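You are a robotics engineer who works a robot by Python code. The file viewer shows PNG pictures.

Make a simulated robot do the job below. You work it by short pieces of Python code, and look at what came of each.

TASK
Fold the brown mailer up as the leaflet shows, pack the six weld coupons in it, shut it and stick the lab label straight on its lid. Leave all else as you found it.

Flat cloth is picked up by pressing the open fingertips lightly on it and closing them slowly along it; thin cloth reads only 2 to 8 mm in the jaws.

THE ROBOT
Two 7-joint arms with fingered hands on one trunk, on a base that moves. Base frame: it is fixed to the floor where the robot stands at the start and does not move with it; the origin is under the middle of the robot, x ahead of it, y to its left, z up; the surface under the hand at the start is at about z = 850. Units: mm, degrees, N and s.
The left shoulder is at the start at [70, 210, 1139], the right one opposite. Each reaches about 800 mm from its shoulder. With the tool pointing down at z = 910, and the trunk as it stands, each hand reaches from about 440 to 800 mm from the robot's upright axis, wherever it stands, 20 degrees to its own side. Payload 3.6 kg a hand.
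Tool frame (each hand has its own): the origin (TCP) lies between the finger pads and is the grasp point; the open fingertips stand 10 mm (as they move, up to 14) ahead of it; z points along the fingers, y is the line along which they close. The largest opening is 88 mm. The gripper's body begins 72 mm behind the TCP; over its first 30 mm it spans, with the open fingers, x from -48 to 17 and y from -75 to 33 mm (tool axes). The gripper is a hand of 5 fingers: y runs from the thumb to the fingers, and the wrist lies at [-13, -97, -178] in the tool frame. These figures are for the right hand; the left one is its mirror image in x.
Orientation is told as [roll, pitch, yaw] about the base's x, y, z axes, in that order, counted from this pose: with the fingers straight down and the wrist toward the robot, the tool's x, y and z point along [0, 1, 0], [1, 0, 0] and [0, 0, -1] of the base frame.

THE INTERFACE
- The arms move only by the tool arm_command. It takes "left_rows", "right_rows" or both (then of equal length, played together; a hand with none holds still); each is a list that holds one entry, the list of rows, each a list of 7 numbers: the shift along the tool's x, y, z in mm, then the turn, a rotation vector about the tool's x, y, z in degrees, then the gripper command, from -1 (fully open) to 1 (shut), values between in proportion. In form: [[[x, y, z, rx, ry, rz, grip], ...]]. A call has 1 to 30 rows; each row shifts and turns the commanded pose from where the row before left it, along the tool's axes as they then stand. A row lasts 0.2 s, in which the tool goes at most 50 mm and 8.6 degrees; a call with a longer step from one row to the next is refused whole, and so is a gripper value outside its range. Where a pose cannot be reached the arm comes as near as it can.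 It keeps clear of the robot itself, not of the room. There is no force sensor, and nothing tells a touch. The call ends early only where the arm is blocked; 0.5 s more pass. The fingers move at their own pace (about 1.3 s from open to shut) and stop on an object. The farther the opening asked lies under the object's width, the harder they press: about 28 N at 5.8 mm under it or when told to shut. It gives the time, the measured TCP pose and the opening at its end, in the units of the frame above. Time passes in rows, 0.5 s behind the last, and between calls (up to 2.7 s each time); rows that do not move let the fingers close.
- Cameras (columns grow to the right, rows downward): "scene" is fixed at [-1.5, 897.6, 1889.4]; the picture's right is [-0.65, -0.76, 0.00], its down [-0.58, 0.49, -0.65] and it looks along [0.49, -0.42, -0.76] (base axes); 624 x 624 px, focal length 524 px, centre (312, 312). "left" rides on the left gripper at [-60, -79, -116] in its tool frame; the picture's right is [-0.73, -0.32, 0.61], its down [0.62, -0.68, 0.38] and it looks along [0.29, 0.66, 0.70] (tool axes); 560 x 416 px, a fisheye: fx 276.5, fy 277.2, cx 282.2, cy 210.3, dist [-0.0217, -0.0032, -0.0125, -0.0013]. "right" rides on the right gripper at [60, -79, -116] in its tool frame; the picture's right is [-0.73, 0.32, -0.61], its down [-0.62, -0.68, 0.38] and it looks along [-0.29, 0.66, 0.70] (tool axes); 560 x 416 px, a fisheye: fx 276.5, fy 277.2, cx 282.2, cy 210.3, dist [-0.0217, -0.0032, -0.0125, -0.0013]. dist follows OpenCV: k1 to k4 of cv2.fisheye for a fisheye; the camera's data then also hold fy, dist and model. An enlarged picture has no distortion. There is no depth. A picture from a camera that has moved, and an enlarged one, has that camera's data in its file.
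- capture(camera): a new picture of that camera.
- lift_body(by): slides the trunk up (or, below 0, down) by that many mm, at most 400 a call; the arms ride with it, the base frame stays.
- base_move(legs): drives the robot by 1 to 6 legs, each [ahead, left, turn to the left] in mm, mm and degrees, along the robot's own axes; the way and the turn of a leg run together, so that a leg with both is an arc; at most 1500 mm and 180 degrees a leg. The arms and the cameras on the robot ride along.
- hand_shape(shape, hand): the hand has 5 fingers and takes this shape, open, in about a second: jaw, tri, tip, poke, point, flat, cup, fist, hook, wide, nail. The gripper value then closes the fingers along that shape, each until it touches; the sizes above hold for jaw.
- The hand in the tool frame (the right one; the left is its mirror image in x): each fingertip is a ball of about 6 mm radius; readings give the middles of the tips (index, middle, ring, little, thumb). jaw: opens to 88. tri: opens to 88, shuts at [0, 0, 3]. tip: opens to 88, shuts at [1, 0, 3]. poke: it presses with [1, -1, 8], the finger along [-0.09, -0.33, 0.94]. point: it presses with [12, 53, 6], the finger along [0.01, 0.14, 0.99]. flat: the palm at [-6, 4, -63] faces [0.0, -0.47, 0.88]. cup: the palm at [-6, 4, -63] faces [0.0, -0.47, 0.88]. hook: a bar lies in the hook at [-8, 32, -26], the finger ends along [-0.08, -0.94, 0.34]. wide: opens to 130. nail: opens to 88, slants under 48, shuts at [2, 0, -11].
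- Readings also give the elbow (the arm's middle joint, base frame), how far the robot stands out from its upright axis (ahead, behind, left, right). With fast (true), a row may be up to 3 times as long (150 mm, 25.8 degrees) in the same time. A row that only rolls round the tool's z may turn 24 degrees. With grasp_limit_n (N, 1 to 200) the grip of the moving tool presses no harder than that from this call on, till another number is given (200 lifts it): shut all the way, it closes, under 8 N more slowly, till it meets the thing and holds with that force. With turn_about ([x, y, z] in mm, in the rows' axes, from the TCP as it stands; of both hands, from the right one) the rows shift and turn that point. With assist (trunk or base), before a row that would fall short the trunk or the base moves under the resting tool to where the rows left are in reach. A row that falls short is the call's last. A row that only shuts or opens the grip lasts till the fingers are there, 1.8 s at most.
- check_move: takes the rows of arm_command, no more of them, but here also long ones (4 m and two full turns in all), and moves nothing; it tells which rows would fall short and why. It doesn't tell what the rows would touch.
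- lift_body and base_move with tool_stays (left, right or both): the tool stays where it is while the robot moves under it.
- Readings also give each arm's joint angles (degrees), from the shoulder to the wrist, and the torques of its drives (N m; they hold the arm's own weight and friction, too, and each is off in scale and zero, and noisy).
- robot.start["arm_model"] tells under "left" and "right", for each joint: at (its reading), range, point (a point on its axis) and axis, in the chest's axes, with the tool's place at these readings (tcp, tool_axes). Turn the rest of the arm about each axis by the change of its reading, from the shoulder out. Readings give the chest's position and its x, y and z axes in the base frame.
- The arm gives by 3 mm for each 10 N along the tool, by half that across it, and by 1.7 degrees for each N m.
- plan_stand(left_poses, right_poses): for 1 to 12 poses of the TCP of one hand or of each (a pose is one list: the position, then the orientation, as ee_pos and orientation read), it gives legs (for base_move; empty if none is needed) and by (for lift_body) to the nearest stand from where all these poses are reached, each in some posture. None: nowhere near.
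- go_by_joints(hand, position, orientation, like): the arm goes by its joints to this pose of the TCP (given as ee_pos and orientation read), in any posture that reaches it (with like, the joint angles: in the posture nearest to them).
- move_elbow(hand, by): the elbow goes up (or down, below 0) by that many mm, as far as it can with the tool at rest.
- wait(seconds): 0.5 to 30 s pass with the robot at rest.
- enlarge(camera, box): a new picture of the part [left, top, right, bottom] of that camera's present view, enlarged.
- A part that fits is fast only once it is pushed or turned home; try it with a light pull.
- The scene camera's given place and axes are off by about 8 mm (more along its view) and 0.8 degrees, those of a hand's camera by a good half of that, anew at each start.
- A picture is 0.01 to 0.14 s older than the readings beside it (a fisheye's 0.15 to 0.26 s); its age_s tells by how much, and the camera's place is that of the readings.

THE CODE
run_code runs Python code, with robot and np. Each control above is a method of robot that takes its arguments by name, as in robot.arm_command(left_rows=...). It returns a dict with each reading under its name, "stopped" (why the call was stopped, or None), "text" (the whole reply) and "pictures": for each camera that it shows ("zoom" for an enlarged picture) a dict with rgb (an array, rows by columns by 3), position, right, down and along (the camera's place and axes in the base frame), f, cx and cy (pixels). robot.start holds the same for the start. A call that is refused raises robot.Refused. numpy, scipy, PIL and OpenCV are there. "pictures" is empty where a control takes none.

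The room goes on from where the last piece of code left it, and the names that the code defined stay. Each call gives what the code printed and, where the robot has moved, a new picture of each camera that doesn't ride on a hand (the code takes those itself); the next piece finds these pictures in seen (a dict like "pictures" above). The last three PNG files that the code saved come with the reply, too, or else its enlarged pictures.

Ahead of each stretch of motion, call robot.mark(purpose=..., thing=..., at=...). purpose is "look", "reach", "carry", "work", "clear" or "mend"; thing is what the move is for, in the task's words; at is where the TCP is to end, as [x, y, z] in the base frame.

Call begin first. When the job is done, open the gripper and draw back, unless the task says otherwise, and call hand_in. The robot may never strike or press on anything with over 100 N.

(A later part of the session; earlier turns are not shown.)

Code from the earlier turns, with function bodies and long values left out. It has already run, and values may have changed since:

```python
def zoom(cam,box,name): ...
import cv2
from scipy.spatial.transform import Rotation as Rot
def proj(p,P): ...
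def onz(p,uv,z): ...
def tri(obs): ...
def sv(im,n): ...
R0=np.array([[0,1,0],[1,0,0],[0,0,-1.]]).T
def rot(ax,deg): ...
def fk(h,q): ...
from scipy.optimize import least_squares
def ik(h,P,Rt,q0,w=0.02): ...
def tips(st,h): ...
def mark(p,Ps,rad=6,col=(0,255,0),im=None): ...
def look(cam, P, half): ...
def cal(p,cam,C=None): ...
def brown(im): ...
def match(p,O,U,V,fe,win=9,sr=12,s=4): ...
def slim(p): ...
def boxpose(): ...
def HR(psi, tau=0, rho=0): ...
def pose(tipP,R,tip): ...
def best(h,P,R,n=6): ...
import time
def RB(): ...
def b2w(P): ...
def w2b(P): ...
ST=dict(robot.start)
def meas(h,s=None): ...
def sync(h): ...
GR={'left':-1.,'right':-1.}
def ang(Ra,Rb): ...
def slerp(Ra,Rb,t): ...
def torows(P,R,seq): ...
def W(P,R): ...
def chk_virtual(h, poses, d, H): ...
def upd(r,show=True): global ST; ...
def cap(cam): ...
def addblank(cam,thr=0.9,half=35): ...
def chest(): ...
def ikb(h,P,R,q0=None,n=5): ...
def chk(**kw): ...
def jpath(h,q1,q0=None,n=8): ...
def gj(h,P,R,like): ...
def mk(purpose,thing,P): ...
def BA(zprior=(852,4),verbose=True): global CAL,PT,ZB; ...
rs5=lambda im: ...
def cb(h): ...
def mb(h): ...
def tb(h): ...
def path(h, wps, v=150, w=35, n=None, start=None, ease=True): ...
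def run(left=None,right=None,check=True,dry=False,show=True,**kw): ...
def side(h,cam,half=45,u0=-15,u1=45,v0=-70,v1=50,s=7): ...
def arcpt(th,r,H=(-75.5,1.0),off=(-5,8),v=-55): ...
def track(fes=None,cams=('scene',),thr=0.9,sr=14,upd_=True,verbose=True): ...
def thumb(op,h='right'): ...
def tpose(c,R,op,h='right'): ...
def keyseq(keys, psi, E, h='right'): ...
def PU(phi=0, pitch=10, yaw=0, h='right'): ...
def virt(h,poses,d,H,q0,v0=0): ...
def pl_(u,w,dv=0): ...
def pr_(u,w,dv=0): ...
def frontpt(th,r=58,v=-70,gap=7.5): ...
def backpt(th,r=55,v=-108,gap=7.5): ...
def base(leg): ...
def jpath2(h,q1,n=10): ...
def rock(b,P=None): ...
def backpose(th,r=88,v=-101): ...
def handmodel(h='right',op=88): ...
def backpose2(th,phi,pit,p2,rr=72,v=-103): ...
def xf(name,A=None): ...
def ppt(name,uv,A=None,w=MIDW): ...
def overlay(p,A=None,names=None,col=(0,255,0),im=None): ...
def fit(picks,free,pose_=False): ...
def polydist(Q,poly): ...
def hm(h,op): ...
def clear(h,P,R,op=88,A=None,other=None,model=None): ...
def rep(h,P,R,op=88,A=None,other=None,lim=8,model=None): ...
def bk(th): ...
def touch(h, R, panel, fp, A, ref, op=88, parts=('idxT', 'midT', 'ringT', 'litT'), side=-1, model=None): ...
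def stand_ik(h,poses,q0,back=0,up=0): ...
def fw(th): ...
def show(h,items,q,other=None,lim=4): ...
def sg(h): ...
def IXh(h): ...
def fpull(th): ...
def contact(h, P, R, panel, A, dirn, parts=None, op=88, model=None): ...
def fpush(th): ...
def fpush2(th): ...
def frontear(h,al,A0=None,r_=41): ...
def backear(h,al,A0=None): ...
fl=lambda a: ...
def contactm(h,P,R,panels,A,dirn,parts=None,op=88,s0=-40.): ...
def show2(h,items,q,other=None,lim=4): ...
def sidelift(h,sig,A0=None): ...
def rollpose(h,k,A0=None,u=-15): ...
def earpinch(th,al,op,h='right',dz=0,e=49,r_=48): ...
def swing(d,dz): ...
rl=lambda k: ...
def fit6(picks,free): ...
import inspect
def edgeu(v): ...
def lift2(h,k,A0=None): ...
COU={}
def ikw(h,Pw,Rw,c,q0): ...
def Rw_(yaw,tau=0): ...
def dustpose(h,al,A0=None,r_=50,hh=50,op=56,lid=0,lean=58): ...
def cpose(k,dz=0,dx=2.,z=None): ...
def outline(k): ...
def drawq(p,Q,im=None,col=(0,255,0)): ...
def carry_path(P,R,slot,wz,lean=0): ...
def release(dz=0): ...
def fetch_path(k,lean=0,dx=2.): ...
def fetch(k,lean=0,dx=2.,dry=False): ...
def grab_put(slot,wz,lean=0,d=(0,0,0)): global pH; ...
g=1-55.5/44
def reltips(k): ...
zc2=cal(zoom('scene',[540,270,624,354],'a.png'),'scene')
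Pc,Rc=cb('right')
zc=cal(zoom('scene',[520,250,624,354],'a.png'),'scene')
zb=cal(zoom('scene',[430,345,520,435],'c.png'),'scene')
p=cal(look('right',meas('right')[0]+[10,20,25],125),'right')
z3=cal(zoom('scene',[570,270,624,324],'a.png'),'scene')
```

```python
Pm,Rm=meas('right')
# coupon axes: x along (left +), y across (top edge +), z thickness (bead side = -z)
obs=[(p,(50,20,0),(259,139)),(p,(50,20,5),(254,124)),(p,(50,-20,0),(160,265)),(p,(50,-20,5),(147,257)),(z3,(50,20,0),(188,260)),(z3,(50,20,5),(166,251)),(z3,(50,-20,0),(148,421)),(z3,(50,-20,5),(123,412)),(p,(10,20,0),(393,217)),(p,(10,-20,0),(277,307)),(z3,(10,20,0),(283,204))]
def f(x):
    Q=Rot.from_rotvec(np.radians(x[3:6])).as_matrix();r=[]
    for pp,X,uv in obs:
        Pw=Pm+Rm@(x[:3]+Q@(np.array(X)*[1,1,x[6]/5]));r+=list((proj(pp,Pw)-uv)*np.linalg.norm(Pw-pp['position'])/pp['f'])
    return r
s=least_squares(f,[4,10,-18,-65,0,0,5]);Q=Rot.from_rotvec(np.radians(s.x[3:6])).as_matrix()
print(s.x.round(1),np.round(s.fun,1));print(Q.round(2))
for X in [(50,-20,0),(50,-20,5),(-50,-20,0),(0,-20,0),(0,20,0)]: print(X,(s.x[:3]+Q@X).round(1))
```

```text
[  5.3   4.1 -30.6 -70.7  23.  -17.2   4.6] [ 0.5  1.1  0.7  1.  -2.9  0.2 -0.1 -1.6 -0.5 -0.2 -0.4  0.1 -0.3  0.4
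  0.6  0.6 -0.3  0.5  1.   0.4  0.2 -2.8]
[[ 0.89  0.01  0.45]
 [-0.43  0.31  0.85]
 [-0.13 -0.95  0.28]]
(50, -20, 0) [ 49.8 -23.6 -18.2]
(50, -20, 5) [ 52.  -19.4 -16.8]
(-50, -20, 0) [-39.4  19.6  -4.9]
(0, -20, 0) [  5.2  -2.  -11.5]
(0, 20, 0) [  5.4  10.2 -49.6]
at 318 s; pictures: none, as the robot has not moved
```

```python
P,R=cb('right');Rf=HR(-16,-7)
w_=[(np.array([3,-380,78.]),R),(np.array([2,-300,98.]),R),(np.array([0,-190,104.]),R),(np.array([2,-20,104.]),slerp(R,Rf,0.5)),(np.array([6,25,92.]),Rf),(np.array([7,33,60.]),Rf),(np.array([7,33,30.]),Rf)]
S=path('right',w_,v=115);S+=path('right',[(np.array([7,33,18.5]),Rf)],start=w_[-1],n=3)
for i,(P,R,g) in enumerate(S):
    t=rep('right',P,R,op=10,lim=8)
    if t: print(i,P.round(),t)
print(len(S),rep('right',np.array([7,33,23.]),Rf,op=72,lim=10))
mk('carry','weld coupon',S[-1][0])
ok=run(right=S);print(ST['right_fingertips'])
p=cal(look('right',meas('right')[0]+[10,20,15],125),'right');sv(p['rgb'],'b.png')
zb=cal(zoom('scene',[420,330,530,440],'a.png'),'scene')
```

```text
24 [ 7. 33. 21.] base:midT+8
25 [ 7. 33. 18.] base:midT+5,idxT+5,thT+6 | table:midT+8,idxT+8
26 base:midT+6,idxT+6,ringT+9 | table:midT+9,idxT+9
left box [ 86.7 271.5 145.4] ori [-58.2   0.   -8.9] open 54.6 q [ 40.  54. -58.  74. -43.  33. 165.] dev [ 1.8  2.3 -1.6] 0.5
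right box [ 5.8 33.6 19.4] ori [  0.1   7.  -24.4] open 3.5 q [  73.    8. -120.   84.   42.  -67.  117.] dev [-1.2  0.6  0.9] 0.1
[[7.5, 5.4, 1.6], [-6.9, 3.6, -0.6], [-21.6, -4.3, -55.3], [-30.9, -4.9, -59.1], [1.1, 0.6, -0.6]]
at 325 s; pictures: scene, b.png, a.png
```

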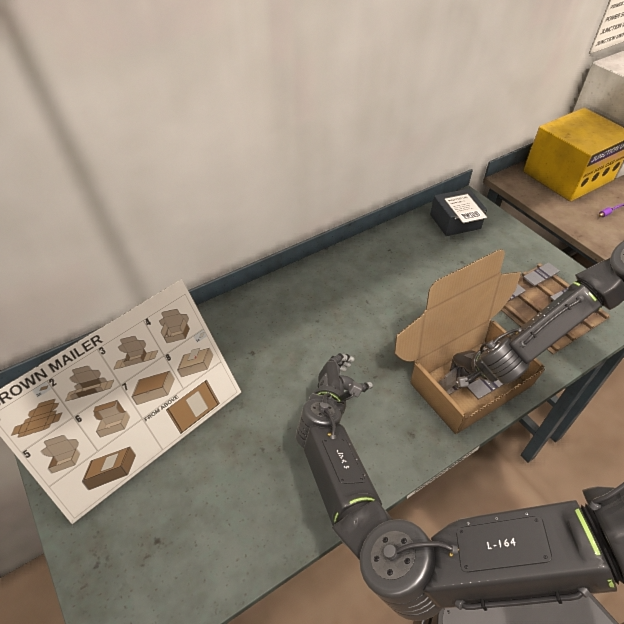

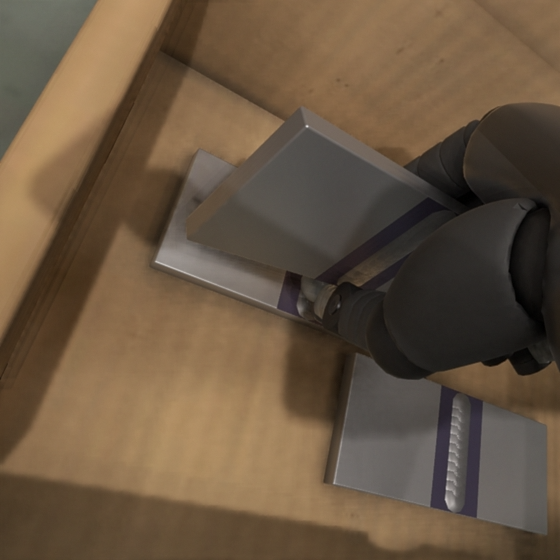

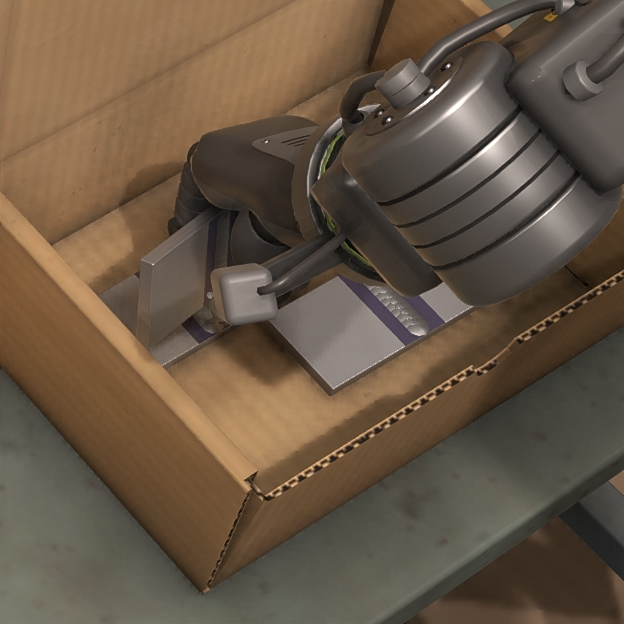

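```python
P,R=cb('right')
S=[(P+[1.0*i,0,0.35*i],R,1-(5+5.0*i)/44) for i in range(1,7)]
ok=run(right=S);print(ST['right_fingertips'])
p=cal(look('right',meas('right')[0]+[10,20,15],125),'right');sv(p['rgb'],'b.png')
zb=cal(zoom('scene',[420,330,530,440],'a.png'),'scene')
```

```text
left box [ 86.8 271.5 145.3] ori [-58.2   0.   -8.9] open 54.6 q [ 40.  54. -58.  74. -43.  33. 165.] dev [ 1.9  2.3 -1.7] 0.5
right box [11.6 32.7 21.8] ori [  0.1   6.9 -24.4] open 38.4 q [  74.    8. -120.   83.   43.  -67.  116.] dev [-1.4 -0.3  1.2] 0.1
[[7.3, 26.4, 3.6], [-7.6, 24.7, 3.4], [-20.6, -5.3, -46.9], [-30.7, -6.4, -51.5], [-0.4, -23.7, 2.4]]
at 327 s; pictures: scene, b.png, a.png
```

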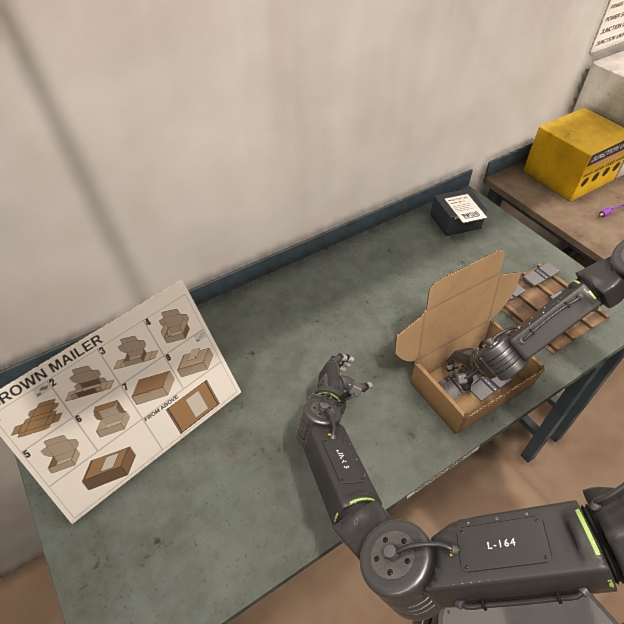

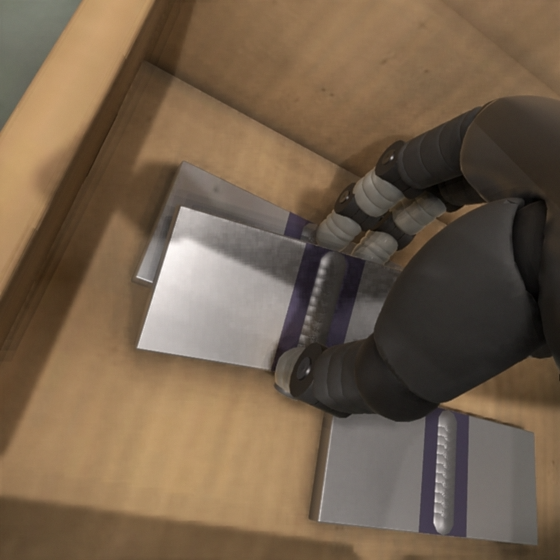

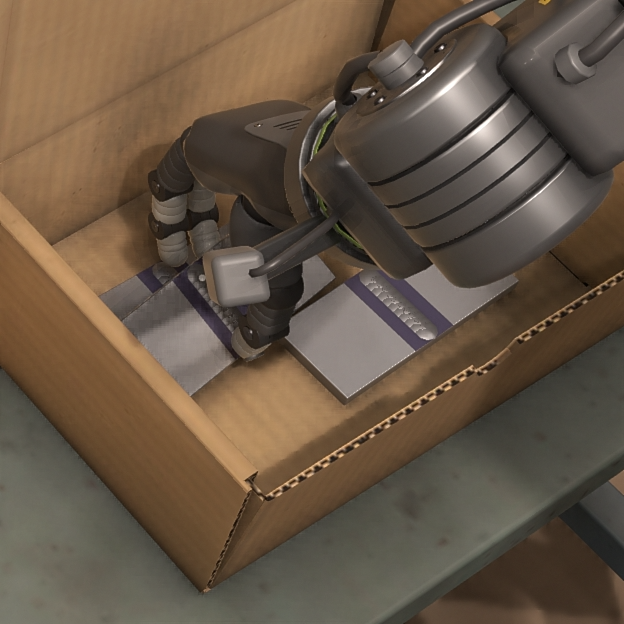

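```python
p=cal(look('right',meas('right')[0]+[10,20,15],125),'right')
for a,b in (((138,348),(190,395)),((181,208),(124,320))): 
    X,e=tri([(p,a),(zb,b)]);print(w2b(X).round(1),e)
print('front right',w2b(onz(zb,(333,273),857.3)).round(1),'front left',w2b(onz(zb,(190,395),857.3)).round(1),w2b(onz(p,(138,348),857.3)).round(1))
print('A',[w2b(onz(p,uv,857.6)).round(1) for uv in ((183,161),(137,278))])
print('B',[w2b(onz(p,uv,857.6)).round(1) for uv in ((320,521),(536,544),(535,432))],[w2b(onz(zb,uv,857.6)).round(1) for uv in ((286,338),(346,397),(518,280))])
print(tb('right').round(1));sv(p['rgb'],'b.png')
```

```text
[-20.4  85.   36. ] [2.3, 2.3]
[12.1 89.6 46.3] [1.0, 1.0]
front right [  0.6 -22.2   7.3] front left [-12.4  67.3   7.3] [-13.8  80.5   7.3]
A [array([43.7, 87.5,  7.6]), array([ 3.9, 87.4,  7.6])]
B [array([-46. ,  14.1,   7.6]), array([-41.6, -85.1,   7.6]), array([ -1.4, -84.8,   7.6])] [array([-12.7,  16.3,   7.6]), array([-45.9,  15. ,   7.6]), array([-41.9, -84.5,   7.6])]
[[ 38.4  32.6  15.1]
 [ 32.7  18.7  15.4]
 [  6.3  12.7  69. ]
 [  2.9   3.1  73.6]
 [-11.4  38.9  22.3]]
at 327 s; pictures: b.png
```

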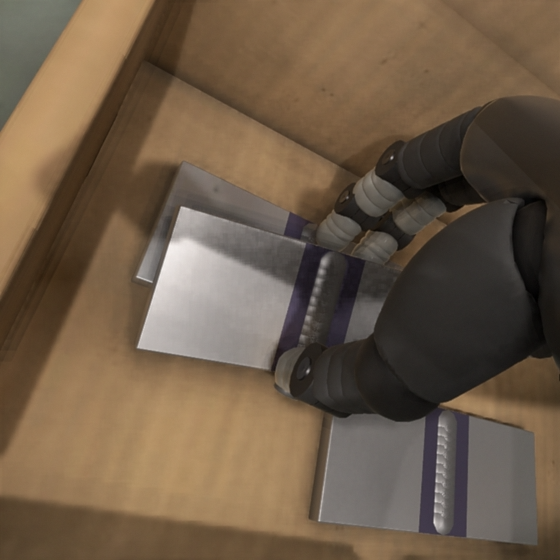

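```python
z1=cal(look('scene',b2w([5,35,8]),22),'scene');p1=cal(look('right',b2w([5,75,10]),45),'right')
sv(np.hstack([cv2.resize(z1['rgb'],(560,560)),p1['rgb']]),'a.png')
```

```text
at 327 s; pictures: a.png
```

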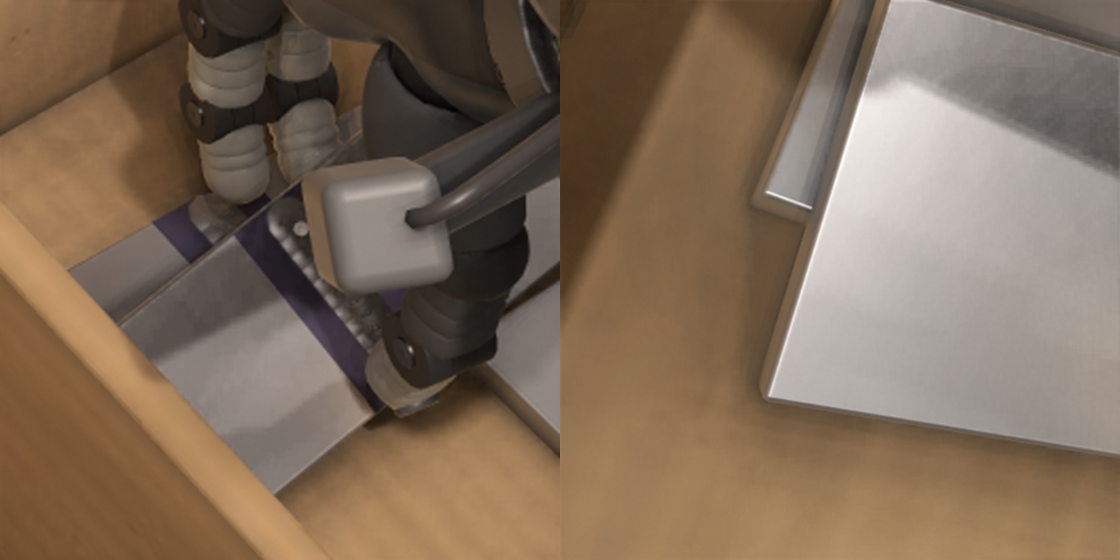

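```python
P,R=cb('right')
S=[(P+[1.0*i,0,0.5*i],R,1-(38+5.0*i)/44) for i in range(1,5)]
ok=run(right=S);print(tb('right').round(1))
p=cal(look('right',meas('right')[0]+[10,20,15],125),'right');sv(p['rgb'],'b.png')
zb=cal(zoom('scene',[420,330,530,440],'a.png'),'scene')
```

```text
left box [ 86.6 271.5 145.4] ori [-58.2   0.   -8.9] open 54.6 q [ 40.  54. -58.  74. -43.  33. 165.] dev [ 1.7  2.2 -1.6] 0.5
right box [16.9 33.8 23.9] ori [  0.1   6.9 -24.4] open 60.5 q [  74.    8. -119.   82.   43.  -67.  116.] dev [-0.1  0.8  1.3] 0.1
[[ 50.6  31.5  15.3]
 [ 49.3  17.8  16.3]
 [ 11.5  13.8  71.1]
 [  8.2   4.2  75.7]
 [-17.5  43.4  26. ]]
at 328 s; pictures: scene, b.png, a.png
```

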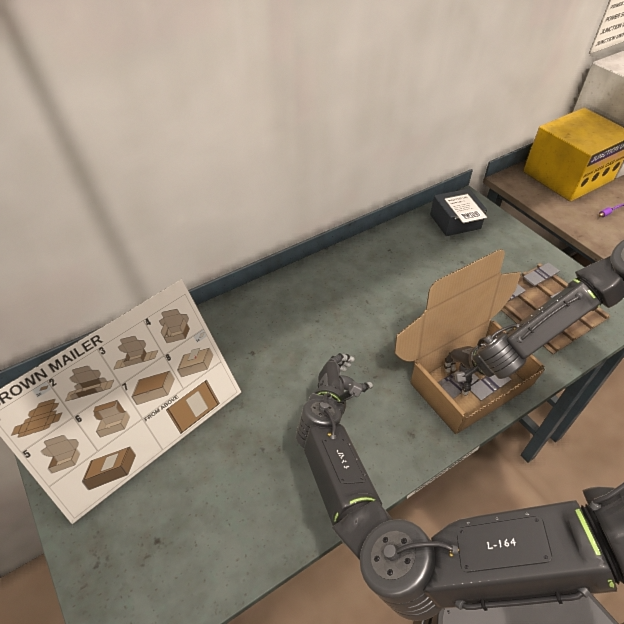

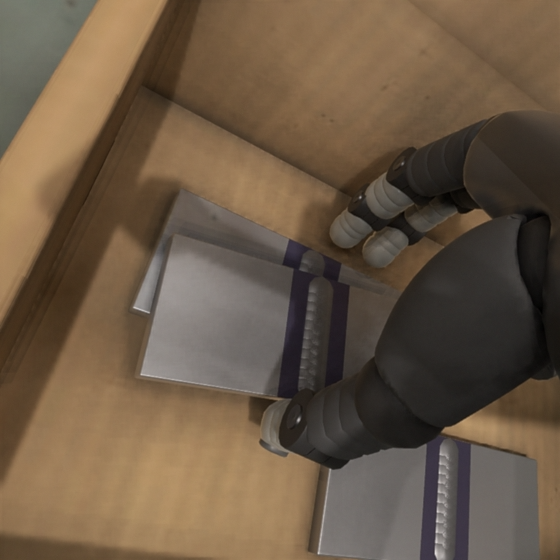

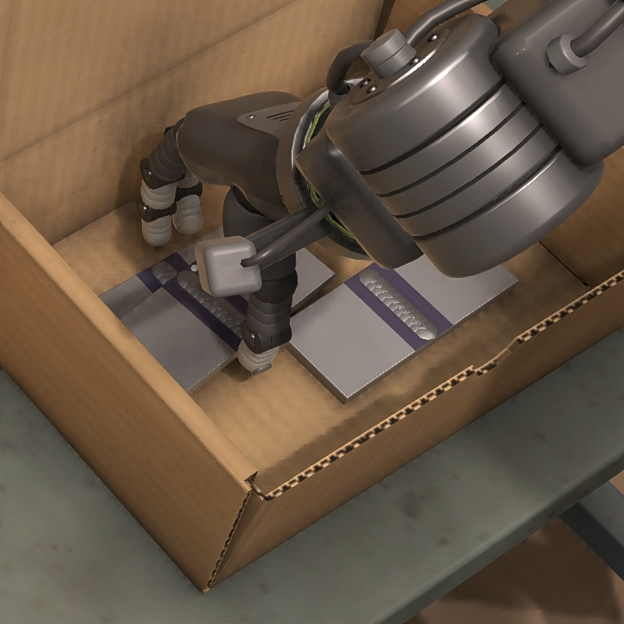

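```python
Q=np.array([onz(zc,uv,870.3) for uv in [(184,280),(255,337),(344,198)]]);print(Q.round(1))
d=Q[0]-Q[2];yaw=np.degrees(np.arctan2(d[1],d[0]))-90;c=(Q[1]+Q[2])/2;print(c,yaw,COU['MR'])
COU['MR']=(c,yaw)
def fetch_path(k,lean=0,dx=0.5):
    P,R=cb('right');Pc,Rc=cpose(k,z=20.0,dx=dx);Rc=Rc@rot([1,0,0],-1.5);Pc=Pc+[-1.5,-0.5,0]
    if lean: Rc=Rc@rot([0,1,0],lean)
    g=1-58/44;R1=slerp(R,HR(0),0.7);g0=min(GR['right'],1-49/44)
    w_=[(np.array([P[0]-2,P[1],70.]),slerp(R,R1,0.4),g0),(np.array([min(P[0],8),P[1]-28,102.]),R1,g),(np.array([min(P[0],5),-135,104.]),HR(0),g)]
    if Pc[0]>40: w_+=[(np.array([18,max(Pc[1]+10,-290),92.]),slerp(HR(0),Rc,0.7),g)]
    w_+=[(Pc+[0,0,52],Rc,g),(Pc+[0,0,14],Rc,g)]
    S=path('right',w_,v=200);gs=GR['right'];GR['right']=g;S+=path('right',[(Pc,Rc,g)],start=w_[-1][:2],n=2);GR['right']=gs
    return S
S=fetch_path('MR');print('thumb/finger dz',(S[-1][1]@[0,-25,0])[2],(S[-1][1]@[0,25,0])[2])
```

```text
[[ 311.3 -183.8  870.3]
 [ 272.5 -178.2  870.3]
 [ 293.7 -282.3  870.3]]
[ 283.11945079 -230.26896114  870.3       ] -10.122095039962502 (array([ 282.99213357, -228.97077183,  870.5       ]), np.float64(-10.731876648691184))
thumb/finger dz -0.6544237076968288 0.6544237076968288
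at 328 s; pictures: none, as the robot has not moved
```

```python
mk('clear','weld coupon',(8,5,102))
ok=fetch('MR',dx=0.5);print(reltips('MR'))
p=cal(look('right',COU['MR'][0],95),'right');sv(drawq(p,outline('MR')),'b.png')
```

```text
left box [ 86.2 270.5 145.1] ori [-58.   -0.1  -8.9] open 54.6 q [ 40.  54. -58.  74. -43.  33. 166.] dev [ 1.2  1.3 -1.9] 0.5
right box [  63.2 -404.2   18.8] ori [  0.   -1.3 -10.4] open 60.3 q [  72.   62. -120.   74.   36.  -12.   72.] dev [-0.1 -0.3 -1.2] 0.3
[[ 315.9 -229.7  865.9]
 [ 314.2 -243.6  866.9]
 [ 271.5 -249.4  915.6]
 [ 268.5 -259.1  920.1]
 [ 246.4 -224.1  865.8]]
[[ 32.2   6.3  -4.4]
 [ 32.9  -7.7  -3.4]
 [-37.2  -0.3  -4.5]]
at 332 s; pictures: scene, a.png, b.png
```

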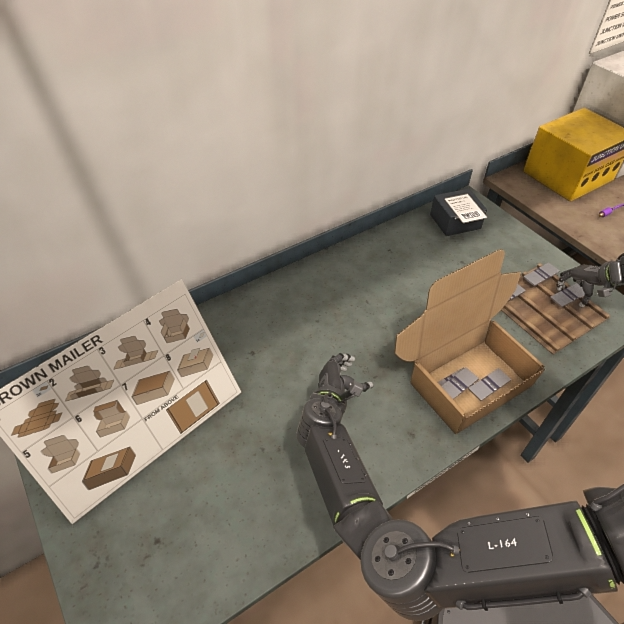

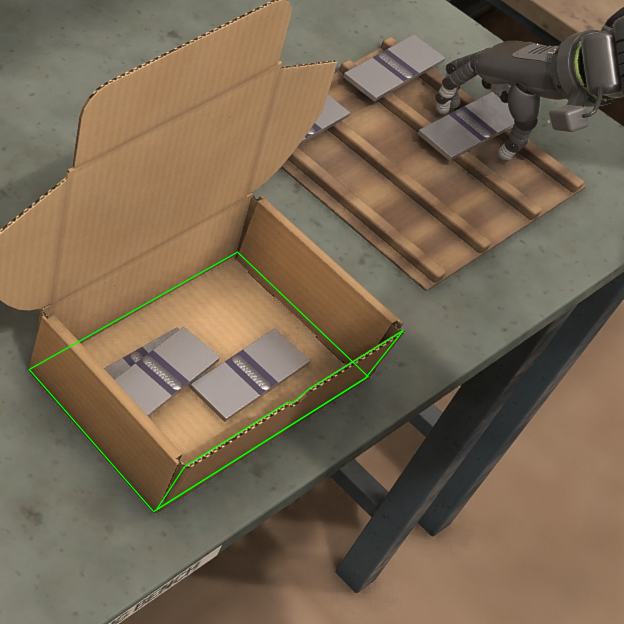

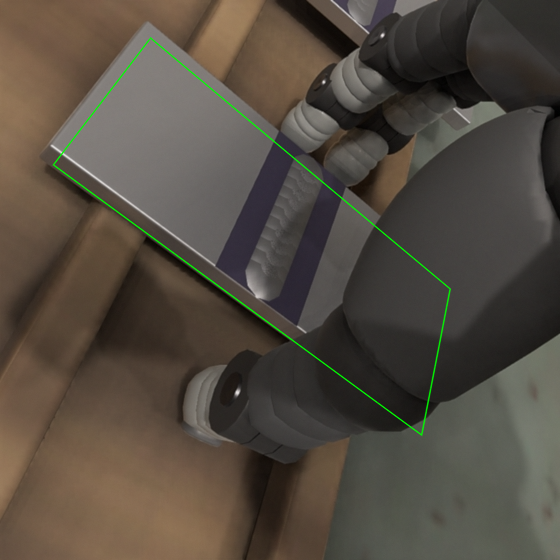

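```python
def inhand(p,picks,w=38.8,L=99):
    # level coupon in the base frame as the hand camera sees it
    def f(x):
        r=[]
        for (a,b),uv in picks:
            X=x[:3]+rot([0,0,1],x[3])@[a*w/2,b if abs(b)<40 else np.sign(b)*L/2,0];r+=list(proj(p,X)-uv)
        return r
    s=least_squares(f,np.r_[meas('right')[0],-10]);return s.x,np.round(s.fun,1)
x,r=inhand(p,[((1,50),(149,22)),((-1,50),(50,147)),((1,10.2),(279,131)),((-1,10.2),(217,265)),((-1,-10.2),(297,326))]);print(x.round(1),r)
x,r=inhand(p,[((1,50),(149,22)),((-1,50),(50,147)),((1,10.2),(279,131)),((-1,10.2),(217,265)),((-1,-10.2),(297,326))],40,100);print(x.round(1),r,meas('right')[0])
z1=cal(look('scene',COU['MR'][0],26),'scene');sv(mark(z1,tips(ST,'right')[[0,1,4]]),'a.png');sv(drawq(z1,outline('MR')),'c.png')
```

```text
[ 284.  -226.9  874.5   -9.5] [-2.5 -0.8  0.7 -1.3  2.   1.9  1.7  2.9 -1.9 -2.5]
[ 285.4 -227.9  872.7   -9.4] [-1.4 -1.5  0.7 -0.1  2.4  0.6  1.4  3.6 -3.2 -2.7] [ 281.5 -230.3  868.8]
at 332 s; pictures: a.png, c.png
```

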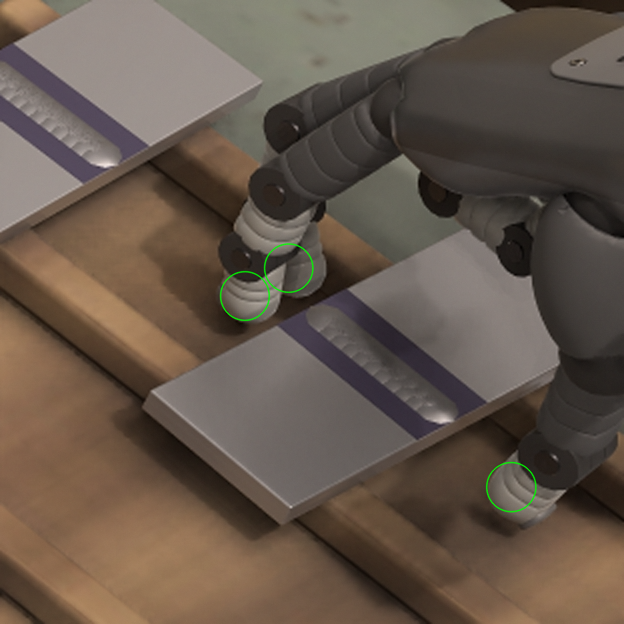

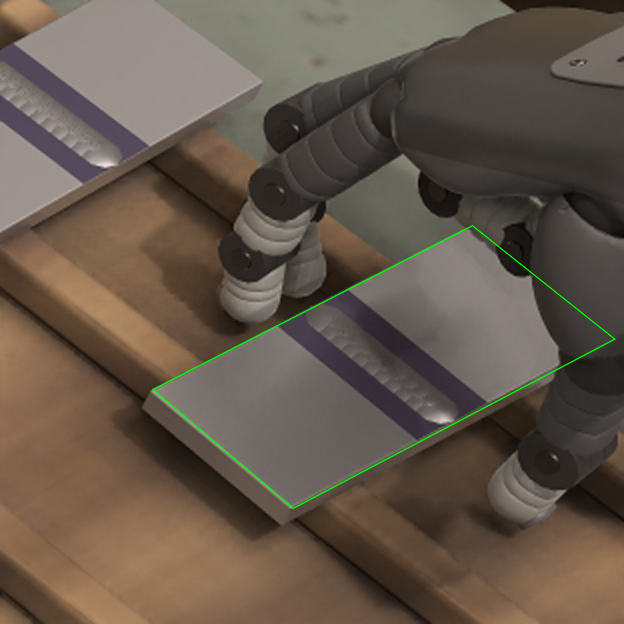

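```python
p_old=p
p=cal(look('right',COU['MR'][0],95),'right');sv(np.hstack([p['rgb'],drawq(p,outline('MR'))]),'b.png');print(p['position'],p_old['position'],p['age_s'])
r=robot.capture(camera='right');print(r['text'][:400])
```

```text
[ 205.94858219 -157.33778655  987.59569824] [ 205.94858219 -157.33778655  987.59569824] 0.218
taken
at 332 s; pictures: b.png
```

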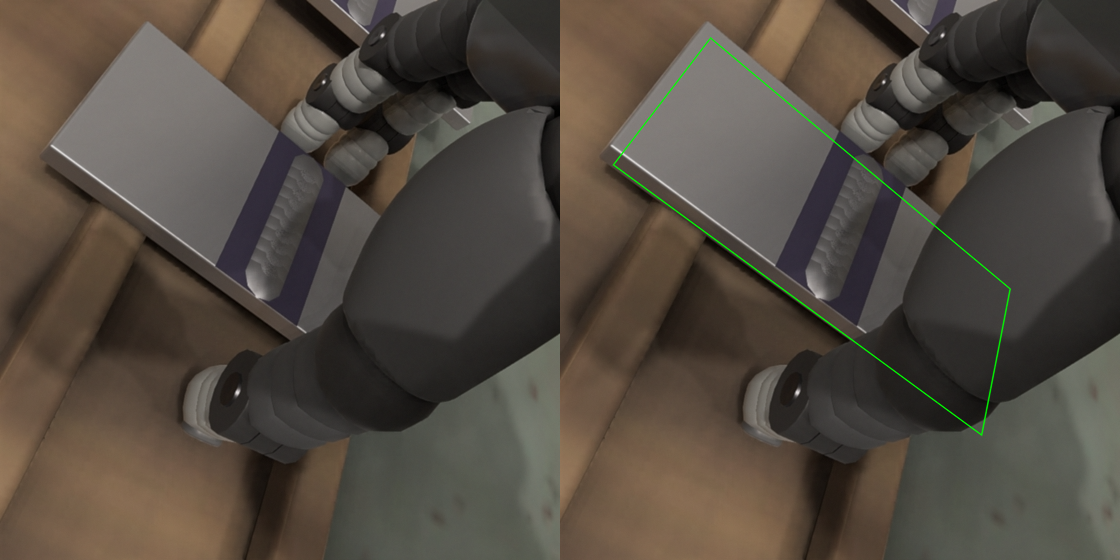

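```python
pz=cal(look('right',meas('right')[0],100),'right');Pm,Rm=meas('right')
def intool(p,picks,Rl=None):
    Pm,Rm=meas('right');Rl=Rm if Rl is None else Rl
    def f(x):
        r=[]
        for (a,b),uv in picks:
            X=Pm+Rl@(x[:3]+rot([0,0,1],x[3])@[b,a*20,0]);r+=list(proj(p,X)-uv)
        return r
    s=least_squares(f,np.zeros(4));return s.x.round(1),np.round(s.fun,1)
print(intool(pz,[((1,50),(173,46)),((-1,50),(81,163)),((1,10.2),(289,147)),((-1,10.2),(229,275)),((-1,-50),(408,415))]))
print(intool(pz,[((1,50),(165,47)),((-1,50),(76,163)),((1,10.2),(287,148)),((-1,10.2),(227,275)),((-1,-50),(414,414))]))
sv(pz['rgb'],'b.png')
Rl=rot([0,0,1],-10)@R0
print(intool(p,[((1,50),(149,22)),((-1,50),(50,147)),((1,10.2),(279,131)),((-1,10.2),(217,265)),((-1,-10.2),(297,326))],Rl))
```

```text
(array([-0.8,  2.8,  2.5,  1. ]), array([-0.6,  1.8, -0.6, -1.2,  1.3,  2.5, -2.2, -1.4,  2.6, -1.1]))
(array([ 0.2,  1.6,  0.9, -0.1]), array([ 2. , -1. , -1.1,  1.5,  1.3, -0.4, -1.1,  0.4, -0.6, -0.9]))
(array([ 3. ,  3.4, -3.9, -0.6]), array([-1.4, -1.5,  0.7, -0.1,  2.4,  0.6,  1.4,  3.6, -3.2, -2.7]))
at 332 s; pictures: b.png
```

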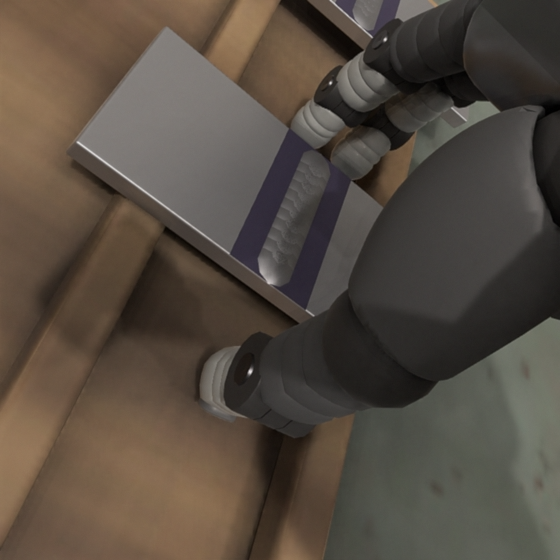

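```python
def grab(d=(0,0,0),tgt=(0,0,0)):
    Pc,Rc=cb('right');Pc=Pc+np.array(d,float)
    if not run(right=[(Pc,Rc,1-54/44),(Pc,Rc,1.),(Pc,Rc,1.)],grasp_limit_n=11,show=False): return False
    print('grip',ST['right_opening'],ST['right_fingertips'])
    if not 31<ST['right_opening']<44: return False
    mk('carry','weld coupon',tgt)
    ok=run(right=[(Pc+[0,0,z],Rc,1.) for z in (6,18,36)])
    global pH
    pH=cal(look('right',meas('right')[0],100),'right');sv(pH['rgb'],'b.png');print(ST['right_fingertips'])
    return ok
ok=grab((1.5,2,3.0),(-27,-37,13.5))
```

```text
grip 34.5 [[8.0, 24.8, 3.3], [-7.1, 23.8, 2.7], [-21.4, -5.8, -51.2], [-29.5, -6.9, -56.6], [-0.3, -24.6, 1.9]]
left box [ 86.  270.5 145.2] ori [-58.   -0.1  -8.9] open 54.6 q [ 40.  54. -58.  74. -43.  33. 166.] dev [ 1.   1.2 -1.8] 0.5
right box [  63.6 -401.4   58.4] ori [  0.   -1.3 -10.5] open 34.6 q [  82.   65. -126.   82.   43.  -16.   65.] dev [-1.2  0.5 -0.6] 0.4
[[8.0, 24.8, 3.3], [-7.1, 23.8, 2.7], [-20.6, -6.0, -53.5], [-30.5, -5.4, -58.1], [-0.3, -24.6, 1.9]]
at 336 s; pictures: scene, b.png
```

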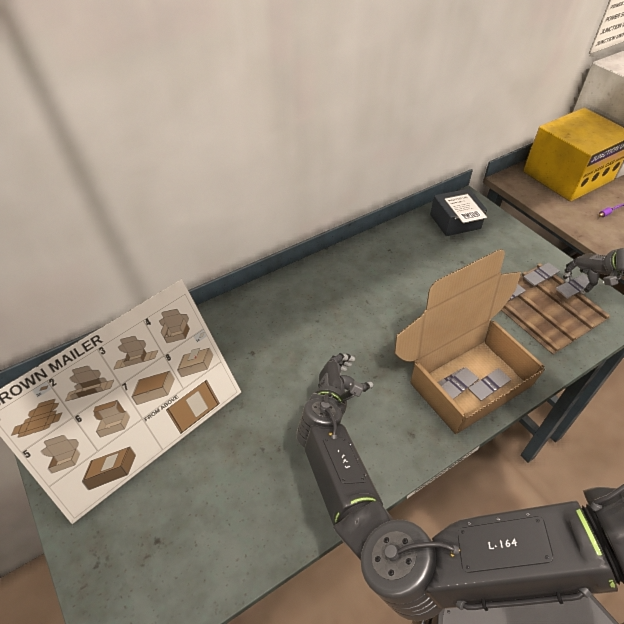

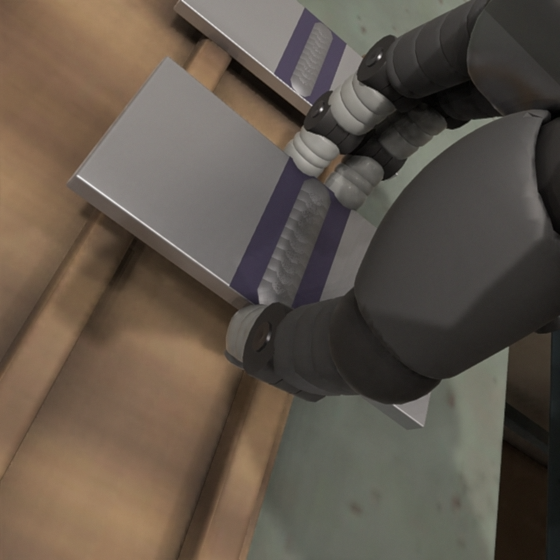

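```python
x,r=intool(pH,[((1,50),(168,57)),((-1,50),(76,176)),((1,10.2),(289,157)),((-1,10.2),(230,285)),((-1,-50),(425,425))]);print(x,r)
def put(uv,yaw,wz,lean=0):
    P,R=cb('right');u,v=uv;Rb=HR(yaw)@rot([1,0,0],-1.5)
    if lean: Rb=Rb@rot([0,1,0],lean)
    w_=[(np.array([P[0]*0.6+min(u,5)*0.4 if P[0]<40 else 20,min(P[1]*0.7,-215),98.]),slerp(R,Rb,0.4)),(np.array([min(u,5),-150,110.]),Rb),(np.array([u,v-22,106.]),Rb),(np.array([u,v,75.]),Rb),(np.array([u,v,wz+14]),Rb)]
    if P[0]>100: w_=[(np.array([90,P[1]-8,78.]),R),(np.array([25,min(P[1]+10,-262),96.]),R)]+w_[1:]
    S=path('right',w_,v=170);S+=path('right',[(np.array([u,v,wz]),Rb)],start=w_[-1],n=2)
    for i,(P,R,g) in enumerate(S):
        t=rep('right',P,R,op=40,lim=6)
        if t and P[2]>30: print(i,P.round(),t)
    ok=run(right=S)
    global pH
    pH=cal(look('right',meas('right')[0],100),'right');sv(pH['rgb'],'b.png')
    return ok
ok=put((-24-x[1],-37-x[0]),2.5,7.4+1.3+4.6+x[2]-0.3)
```

```text
[-2.1  0.7  1.3 -1. ] [ 0.1 -2.9 -0.1  1.3  3.2 -1.   0.7  2.9 -3.7 -1. ]
left box [ 87.  271.6 145.6] ori [-58.2   0.1  -8.8] open 54.6 q [ 40.  54. -58.  74. -43.  33. 166.] dev [ 2.1  2.3 -1.4] 0.5
right box [-25.8 -31.8  15.8] ori [ 0.4 -1.9 -6. ] open 34.6 q [  63.   29. -112.  103.   12.  -68.  105.] dev [-1.1  3.1  1.5] 0.6
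at 340 s; pictures: scene, b.png
```

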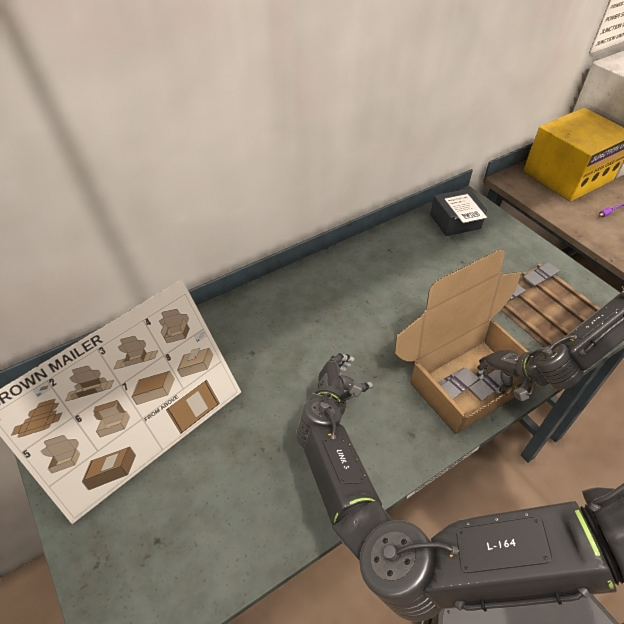

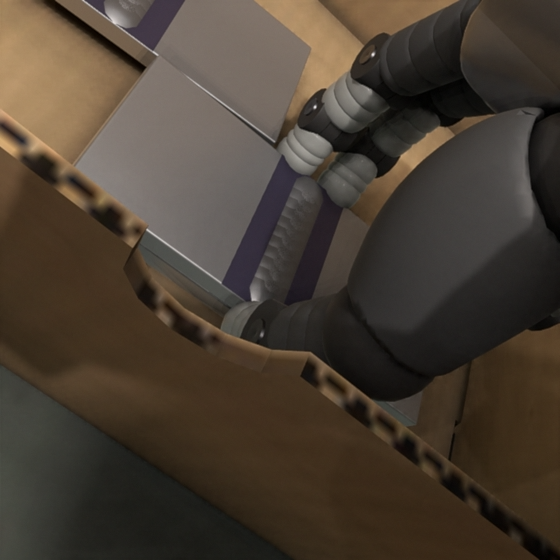

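```python
src=inspect.getsource(fetch_path).replace('z=20.0','z=22.5');exec(src)
ok=release() and fetch('FR',dx=1.0);print(reltips('FR'))
time.sleep(0.3) if 'time' in globals() else None
pz=cal(look('right',meas('right')[0],100),'right');sv(pz['rgb'],'b.png')
```

```text
left box [ 86.9 269.4 146.8] ori [-58.2  -0.1  -8.7] open 54.6 q [ 40.  54. -58.  75. -43.  33. 166.] dev [ 2.   0.2 -0.2] 0.4
right box [ 155.6 -399.4   23.4] ori [ 0.3 -1.8 -8.8] open 56.6 q [  65.   45. -106.   43.  108.  -16.   -5.] dev [-2.1  0.4  0.9] 0.4
[[ 409.7 -235.8  871. ]
 [ 405.8 -251.2  871. ]
 [ 362.7 -258.8  919.3]
 [ 360.4 -268.6  923.9]
 [ 339.6 -233.4  870.8]]
[[ 31.6   9.6   0.5]
 [ 30.1  -6.2   0.5]
 [-38.    1.3   0.3]]
at 347 s; pictures: scene, a.png, b.png
```

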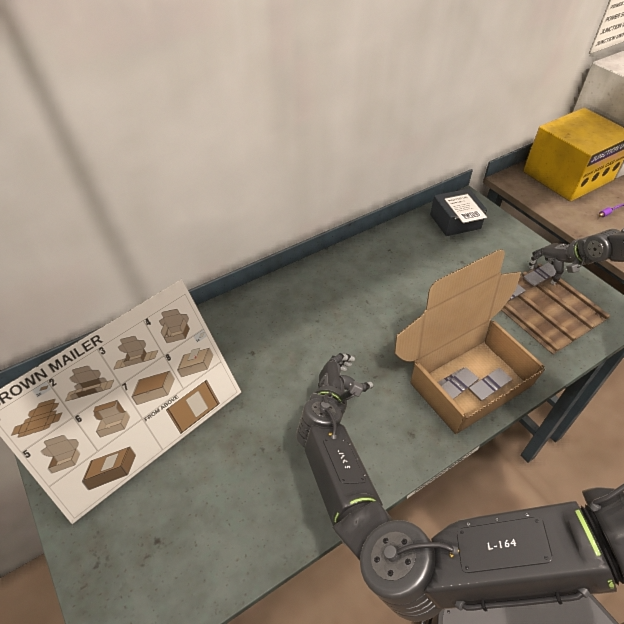

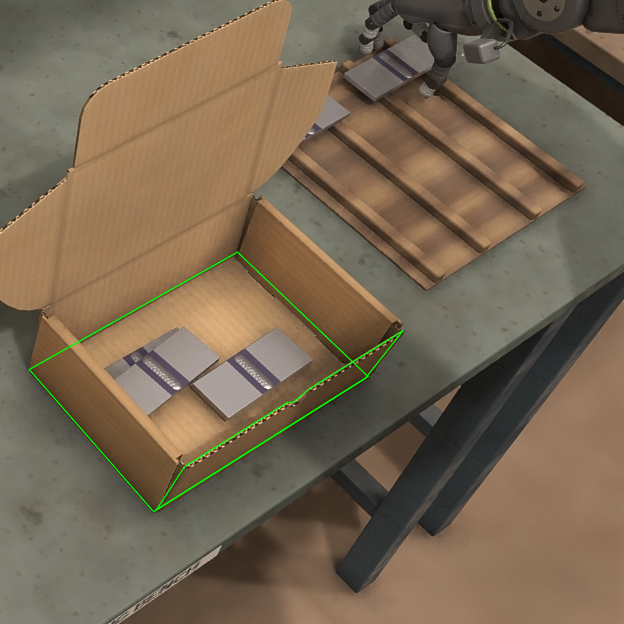

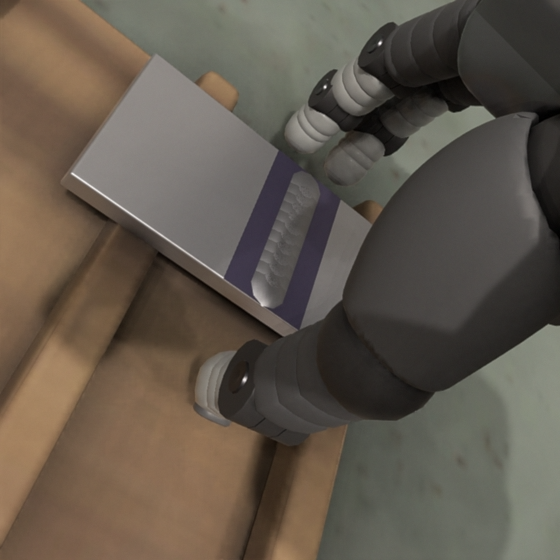

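```python
pz=cal(look('right',meas('right')[0],100),'right');sv(pz['rgb'],'b.png')
Rl=rot([0,0,1],-8.7)@R0
print(intool(pz,[((1,50),(158,55)),((-1,50),(71,174)),((1,10.2),(279,151)),((-1,10.2),(224,278)),((-1,-10.2),(299,330)),((1,-10.2),(341,200))],Rl))
# the same six points on the grip that held
print(intool(pz,[((1,50),(168,57)),((-1,50),(76,176)),((1,10.2),(289,157)),((-1,10.2),(230,285)),((1,-10.2),(351,209))],Rl))
```

```text
(array([-0.2,  1.6,  1.6, -1.4]), array([-0.1, -1.8,  0.6, -0.2,  2.8,  1.2,  2.1,  3.2, -3.4, -0.5, -2.2,
       -2.4]))
(array([-1.6, -0.8, -0.8,  0.4]), array([-0.2, -1.3,  1. , -1.7,  1.5,  2. ,  0.8,  3.2, -3.6, -2.3]))
at 347 s; pictures: b.png
```

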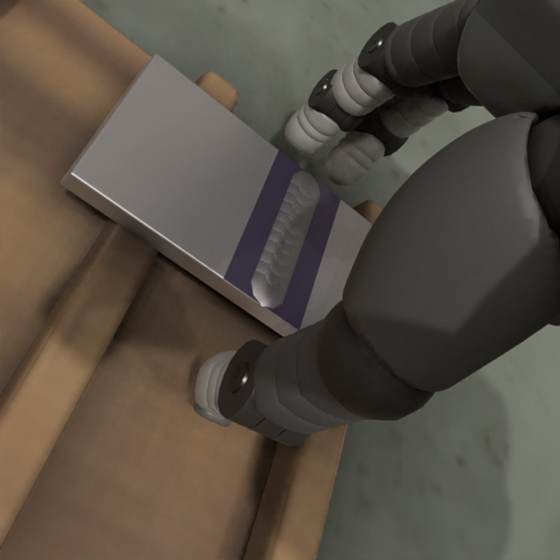

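```python
ok=grab((1.3,0,-2.5),(16,38,20))
```

```text
grip 34.3 [[7.0, 24.0, 3.3], [-8.4, 24.4, 3.0], [-20.5, -6.5, -52.1], [-29.1, -6.9, -56.8], [0.1, -23.8, 3.4]]
left box [ 86.9 269.3 146.8] ori [-58.2  -0.1  -8.7] open 54.6 q [ 40.  54. -58.  75. -43.  33. 166.] dev [ 2.   0.1 -0.2] 0.4
right box [ 157.4 -400.1   57.6] ori [ 0.3 -1.8 -8.8] open 34.2 q [  73.   49. -112.   52.   99.  -16.    7.] dev [-1.6 -0.3  1.6] 0.4
[[7.0, 24.0, 3.3], [-8.4, 24.4, 3.0], [-21.5, -5.2, -54.7], [-31.2, -4.1, -59.3], [0.1, -23.8, 3.4]]
at 350 s; pictures: scene, b.png
```

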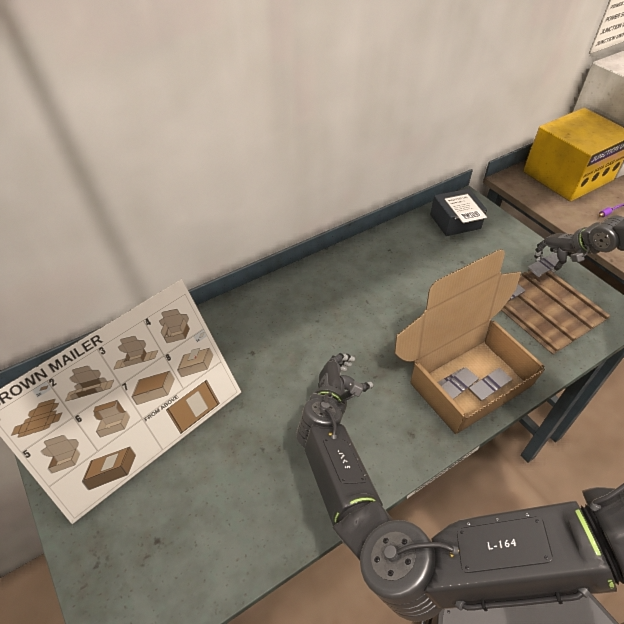

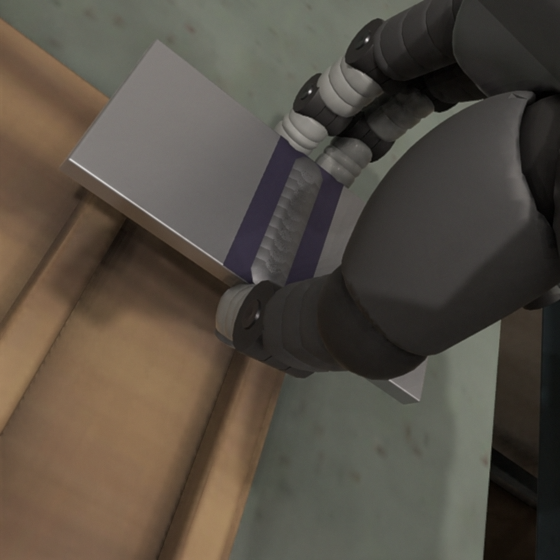

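```python
zb=cal(zoom('scene',[430,345,520,435],'c.png'),'scene')
im=zb['rgb'].copy()
def boxq(u,v,yaw,w): return b2w(np.array([u,v,w])+np.array([(20,50,0),(20,-50,0),(-20,-50,0),(-20,50,0)])@rot([0,0,1],yaw).T)
drawq(zb,boxq(12.5,35,8.5,13),im);drawq(zb,boxq(-24,-36,2,13),im);sv(im,'c.png')
src=inspect.getsource(put).replace("w_=[(np.array([90,P[1]-8,78.]),R),(np.array([25,min(P[1]+10,-262),96.]),R)]","w_=[(np.array([105,min(P[1]+45,-285),80.]),R),(np.array([25,-252,100.]),slerp(R,Rb,0.4))]");exec(src)
ok=put((12.5,35),7,19.0)
```

```text
left box [ 87.7 270.6 145.8] ori [-58.3   0.1  -8.7] open 54.6 q [ 40.  54. -58.  74. -43.  33. 166.] dev [ 2.7  1.3 -1.2] 0.4
right box [11.8 36.1 20. ] ori [ 0.1 -1.4 -1.6] open 34.4 q [  61.   18. -106.   90.   18.  -64.   95.] dev [-0.7  1.1  1. ] 0.2
at 355 s; pictures: scene, c.png, b.png
```

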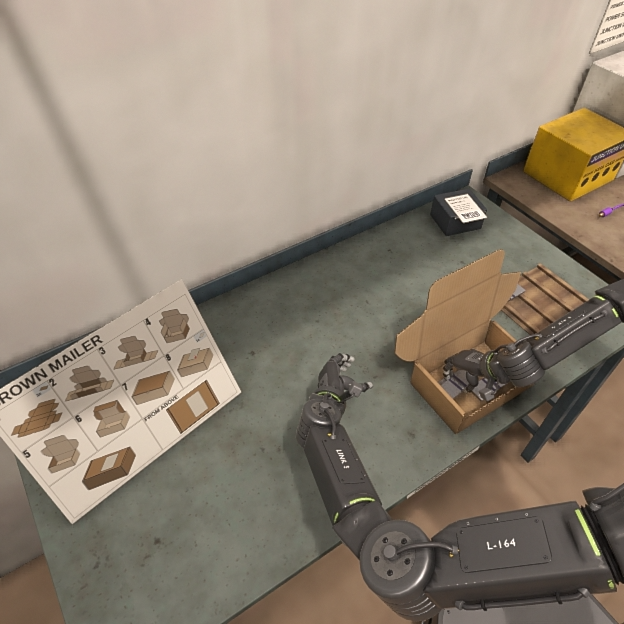

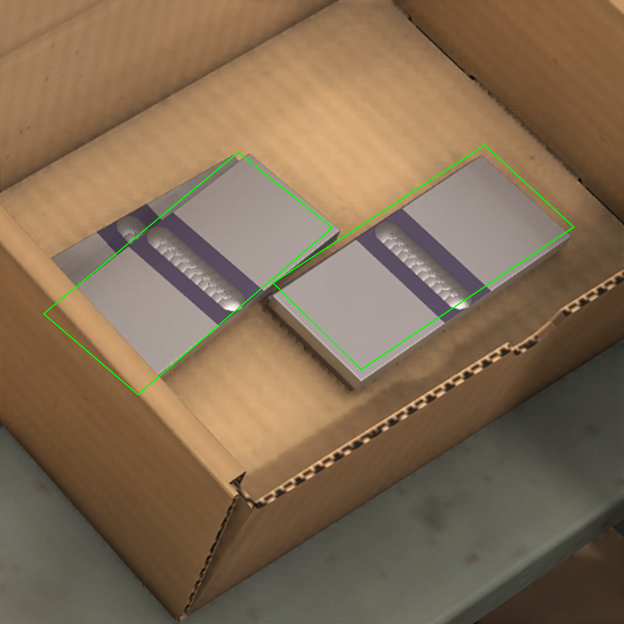

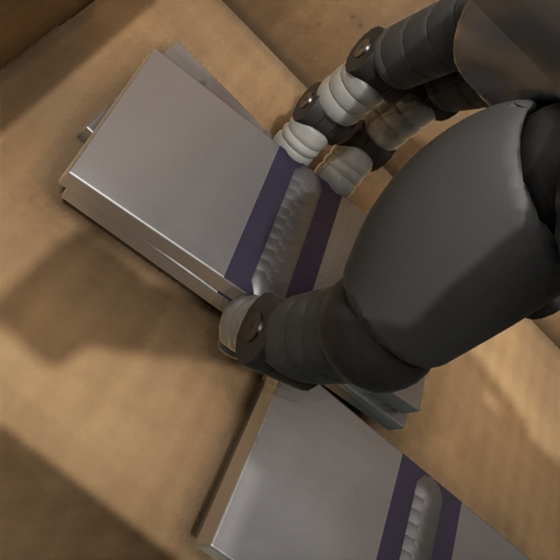

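```python
for lean in (0,5,8):
    S=fetch_path('FL',lean,1.0);print(lean,[(i,rep('right',P,R,op=58,lim=25)) for i,(P,R,g) in enumerate(S) if P[1]<-150 and 'dust' in rep('right',P,R,op=58,lim=25)])
```

```text
0 [(15, 'dustR:cam+11'), (16, 'dustR:cam+10'), (17, 'dustR:cam+9 | table:thT+19,midT+21,idxT+21,ringT+24'), (18, 'dustR:cam+9 | table:thT+12,midT+14,idxT+14,ringT+17')]
5 [(15, 'dustR:cam+20'), (16, 'dustR:cam+19'), (17, 'dustR:cam+19 | table:thT+19,midT+20,idxT+22,ringT+22'), (18, 'dustR:cam+18 | table:thT+12,midT+13,idxT+15,ringT+15')]
8 [(16, 'dustR:cam+25'), (17, 'dustR:cam+25 | table:thT+19,midT+20,ringT+21,idxT+22'), (18, 'dustR:cam+24 | table:thT+12,midT+13,ringT+14,idxT+15')]
at 355 s; pictures: none, as the robot has not moved
```

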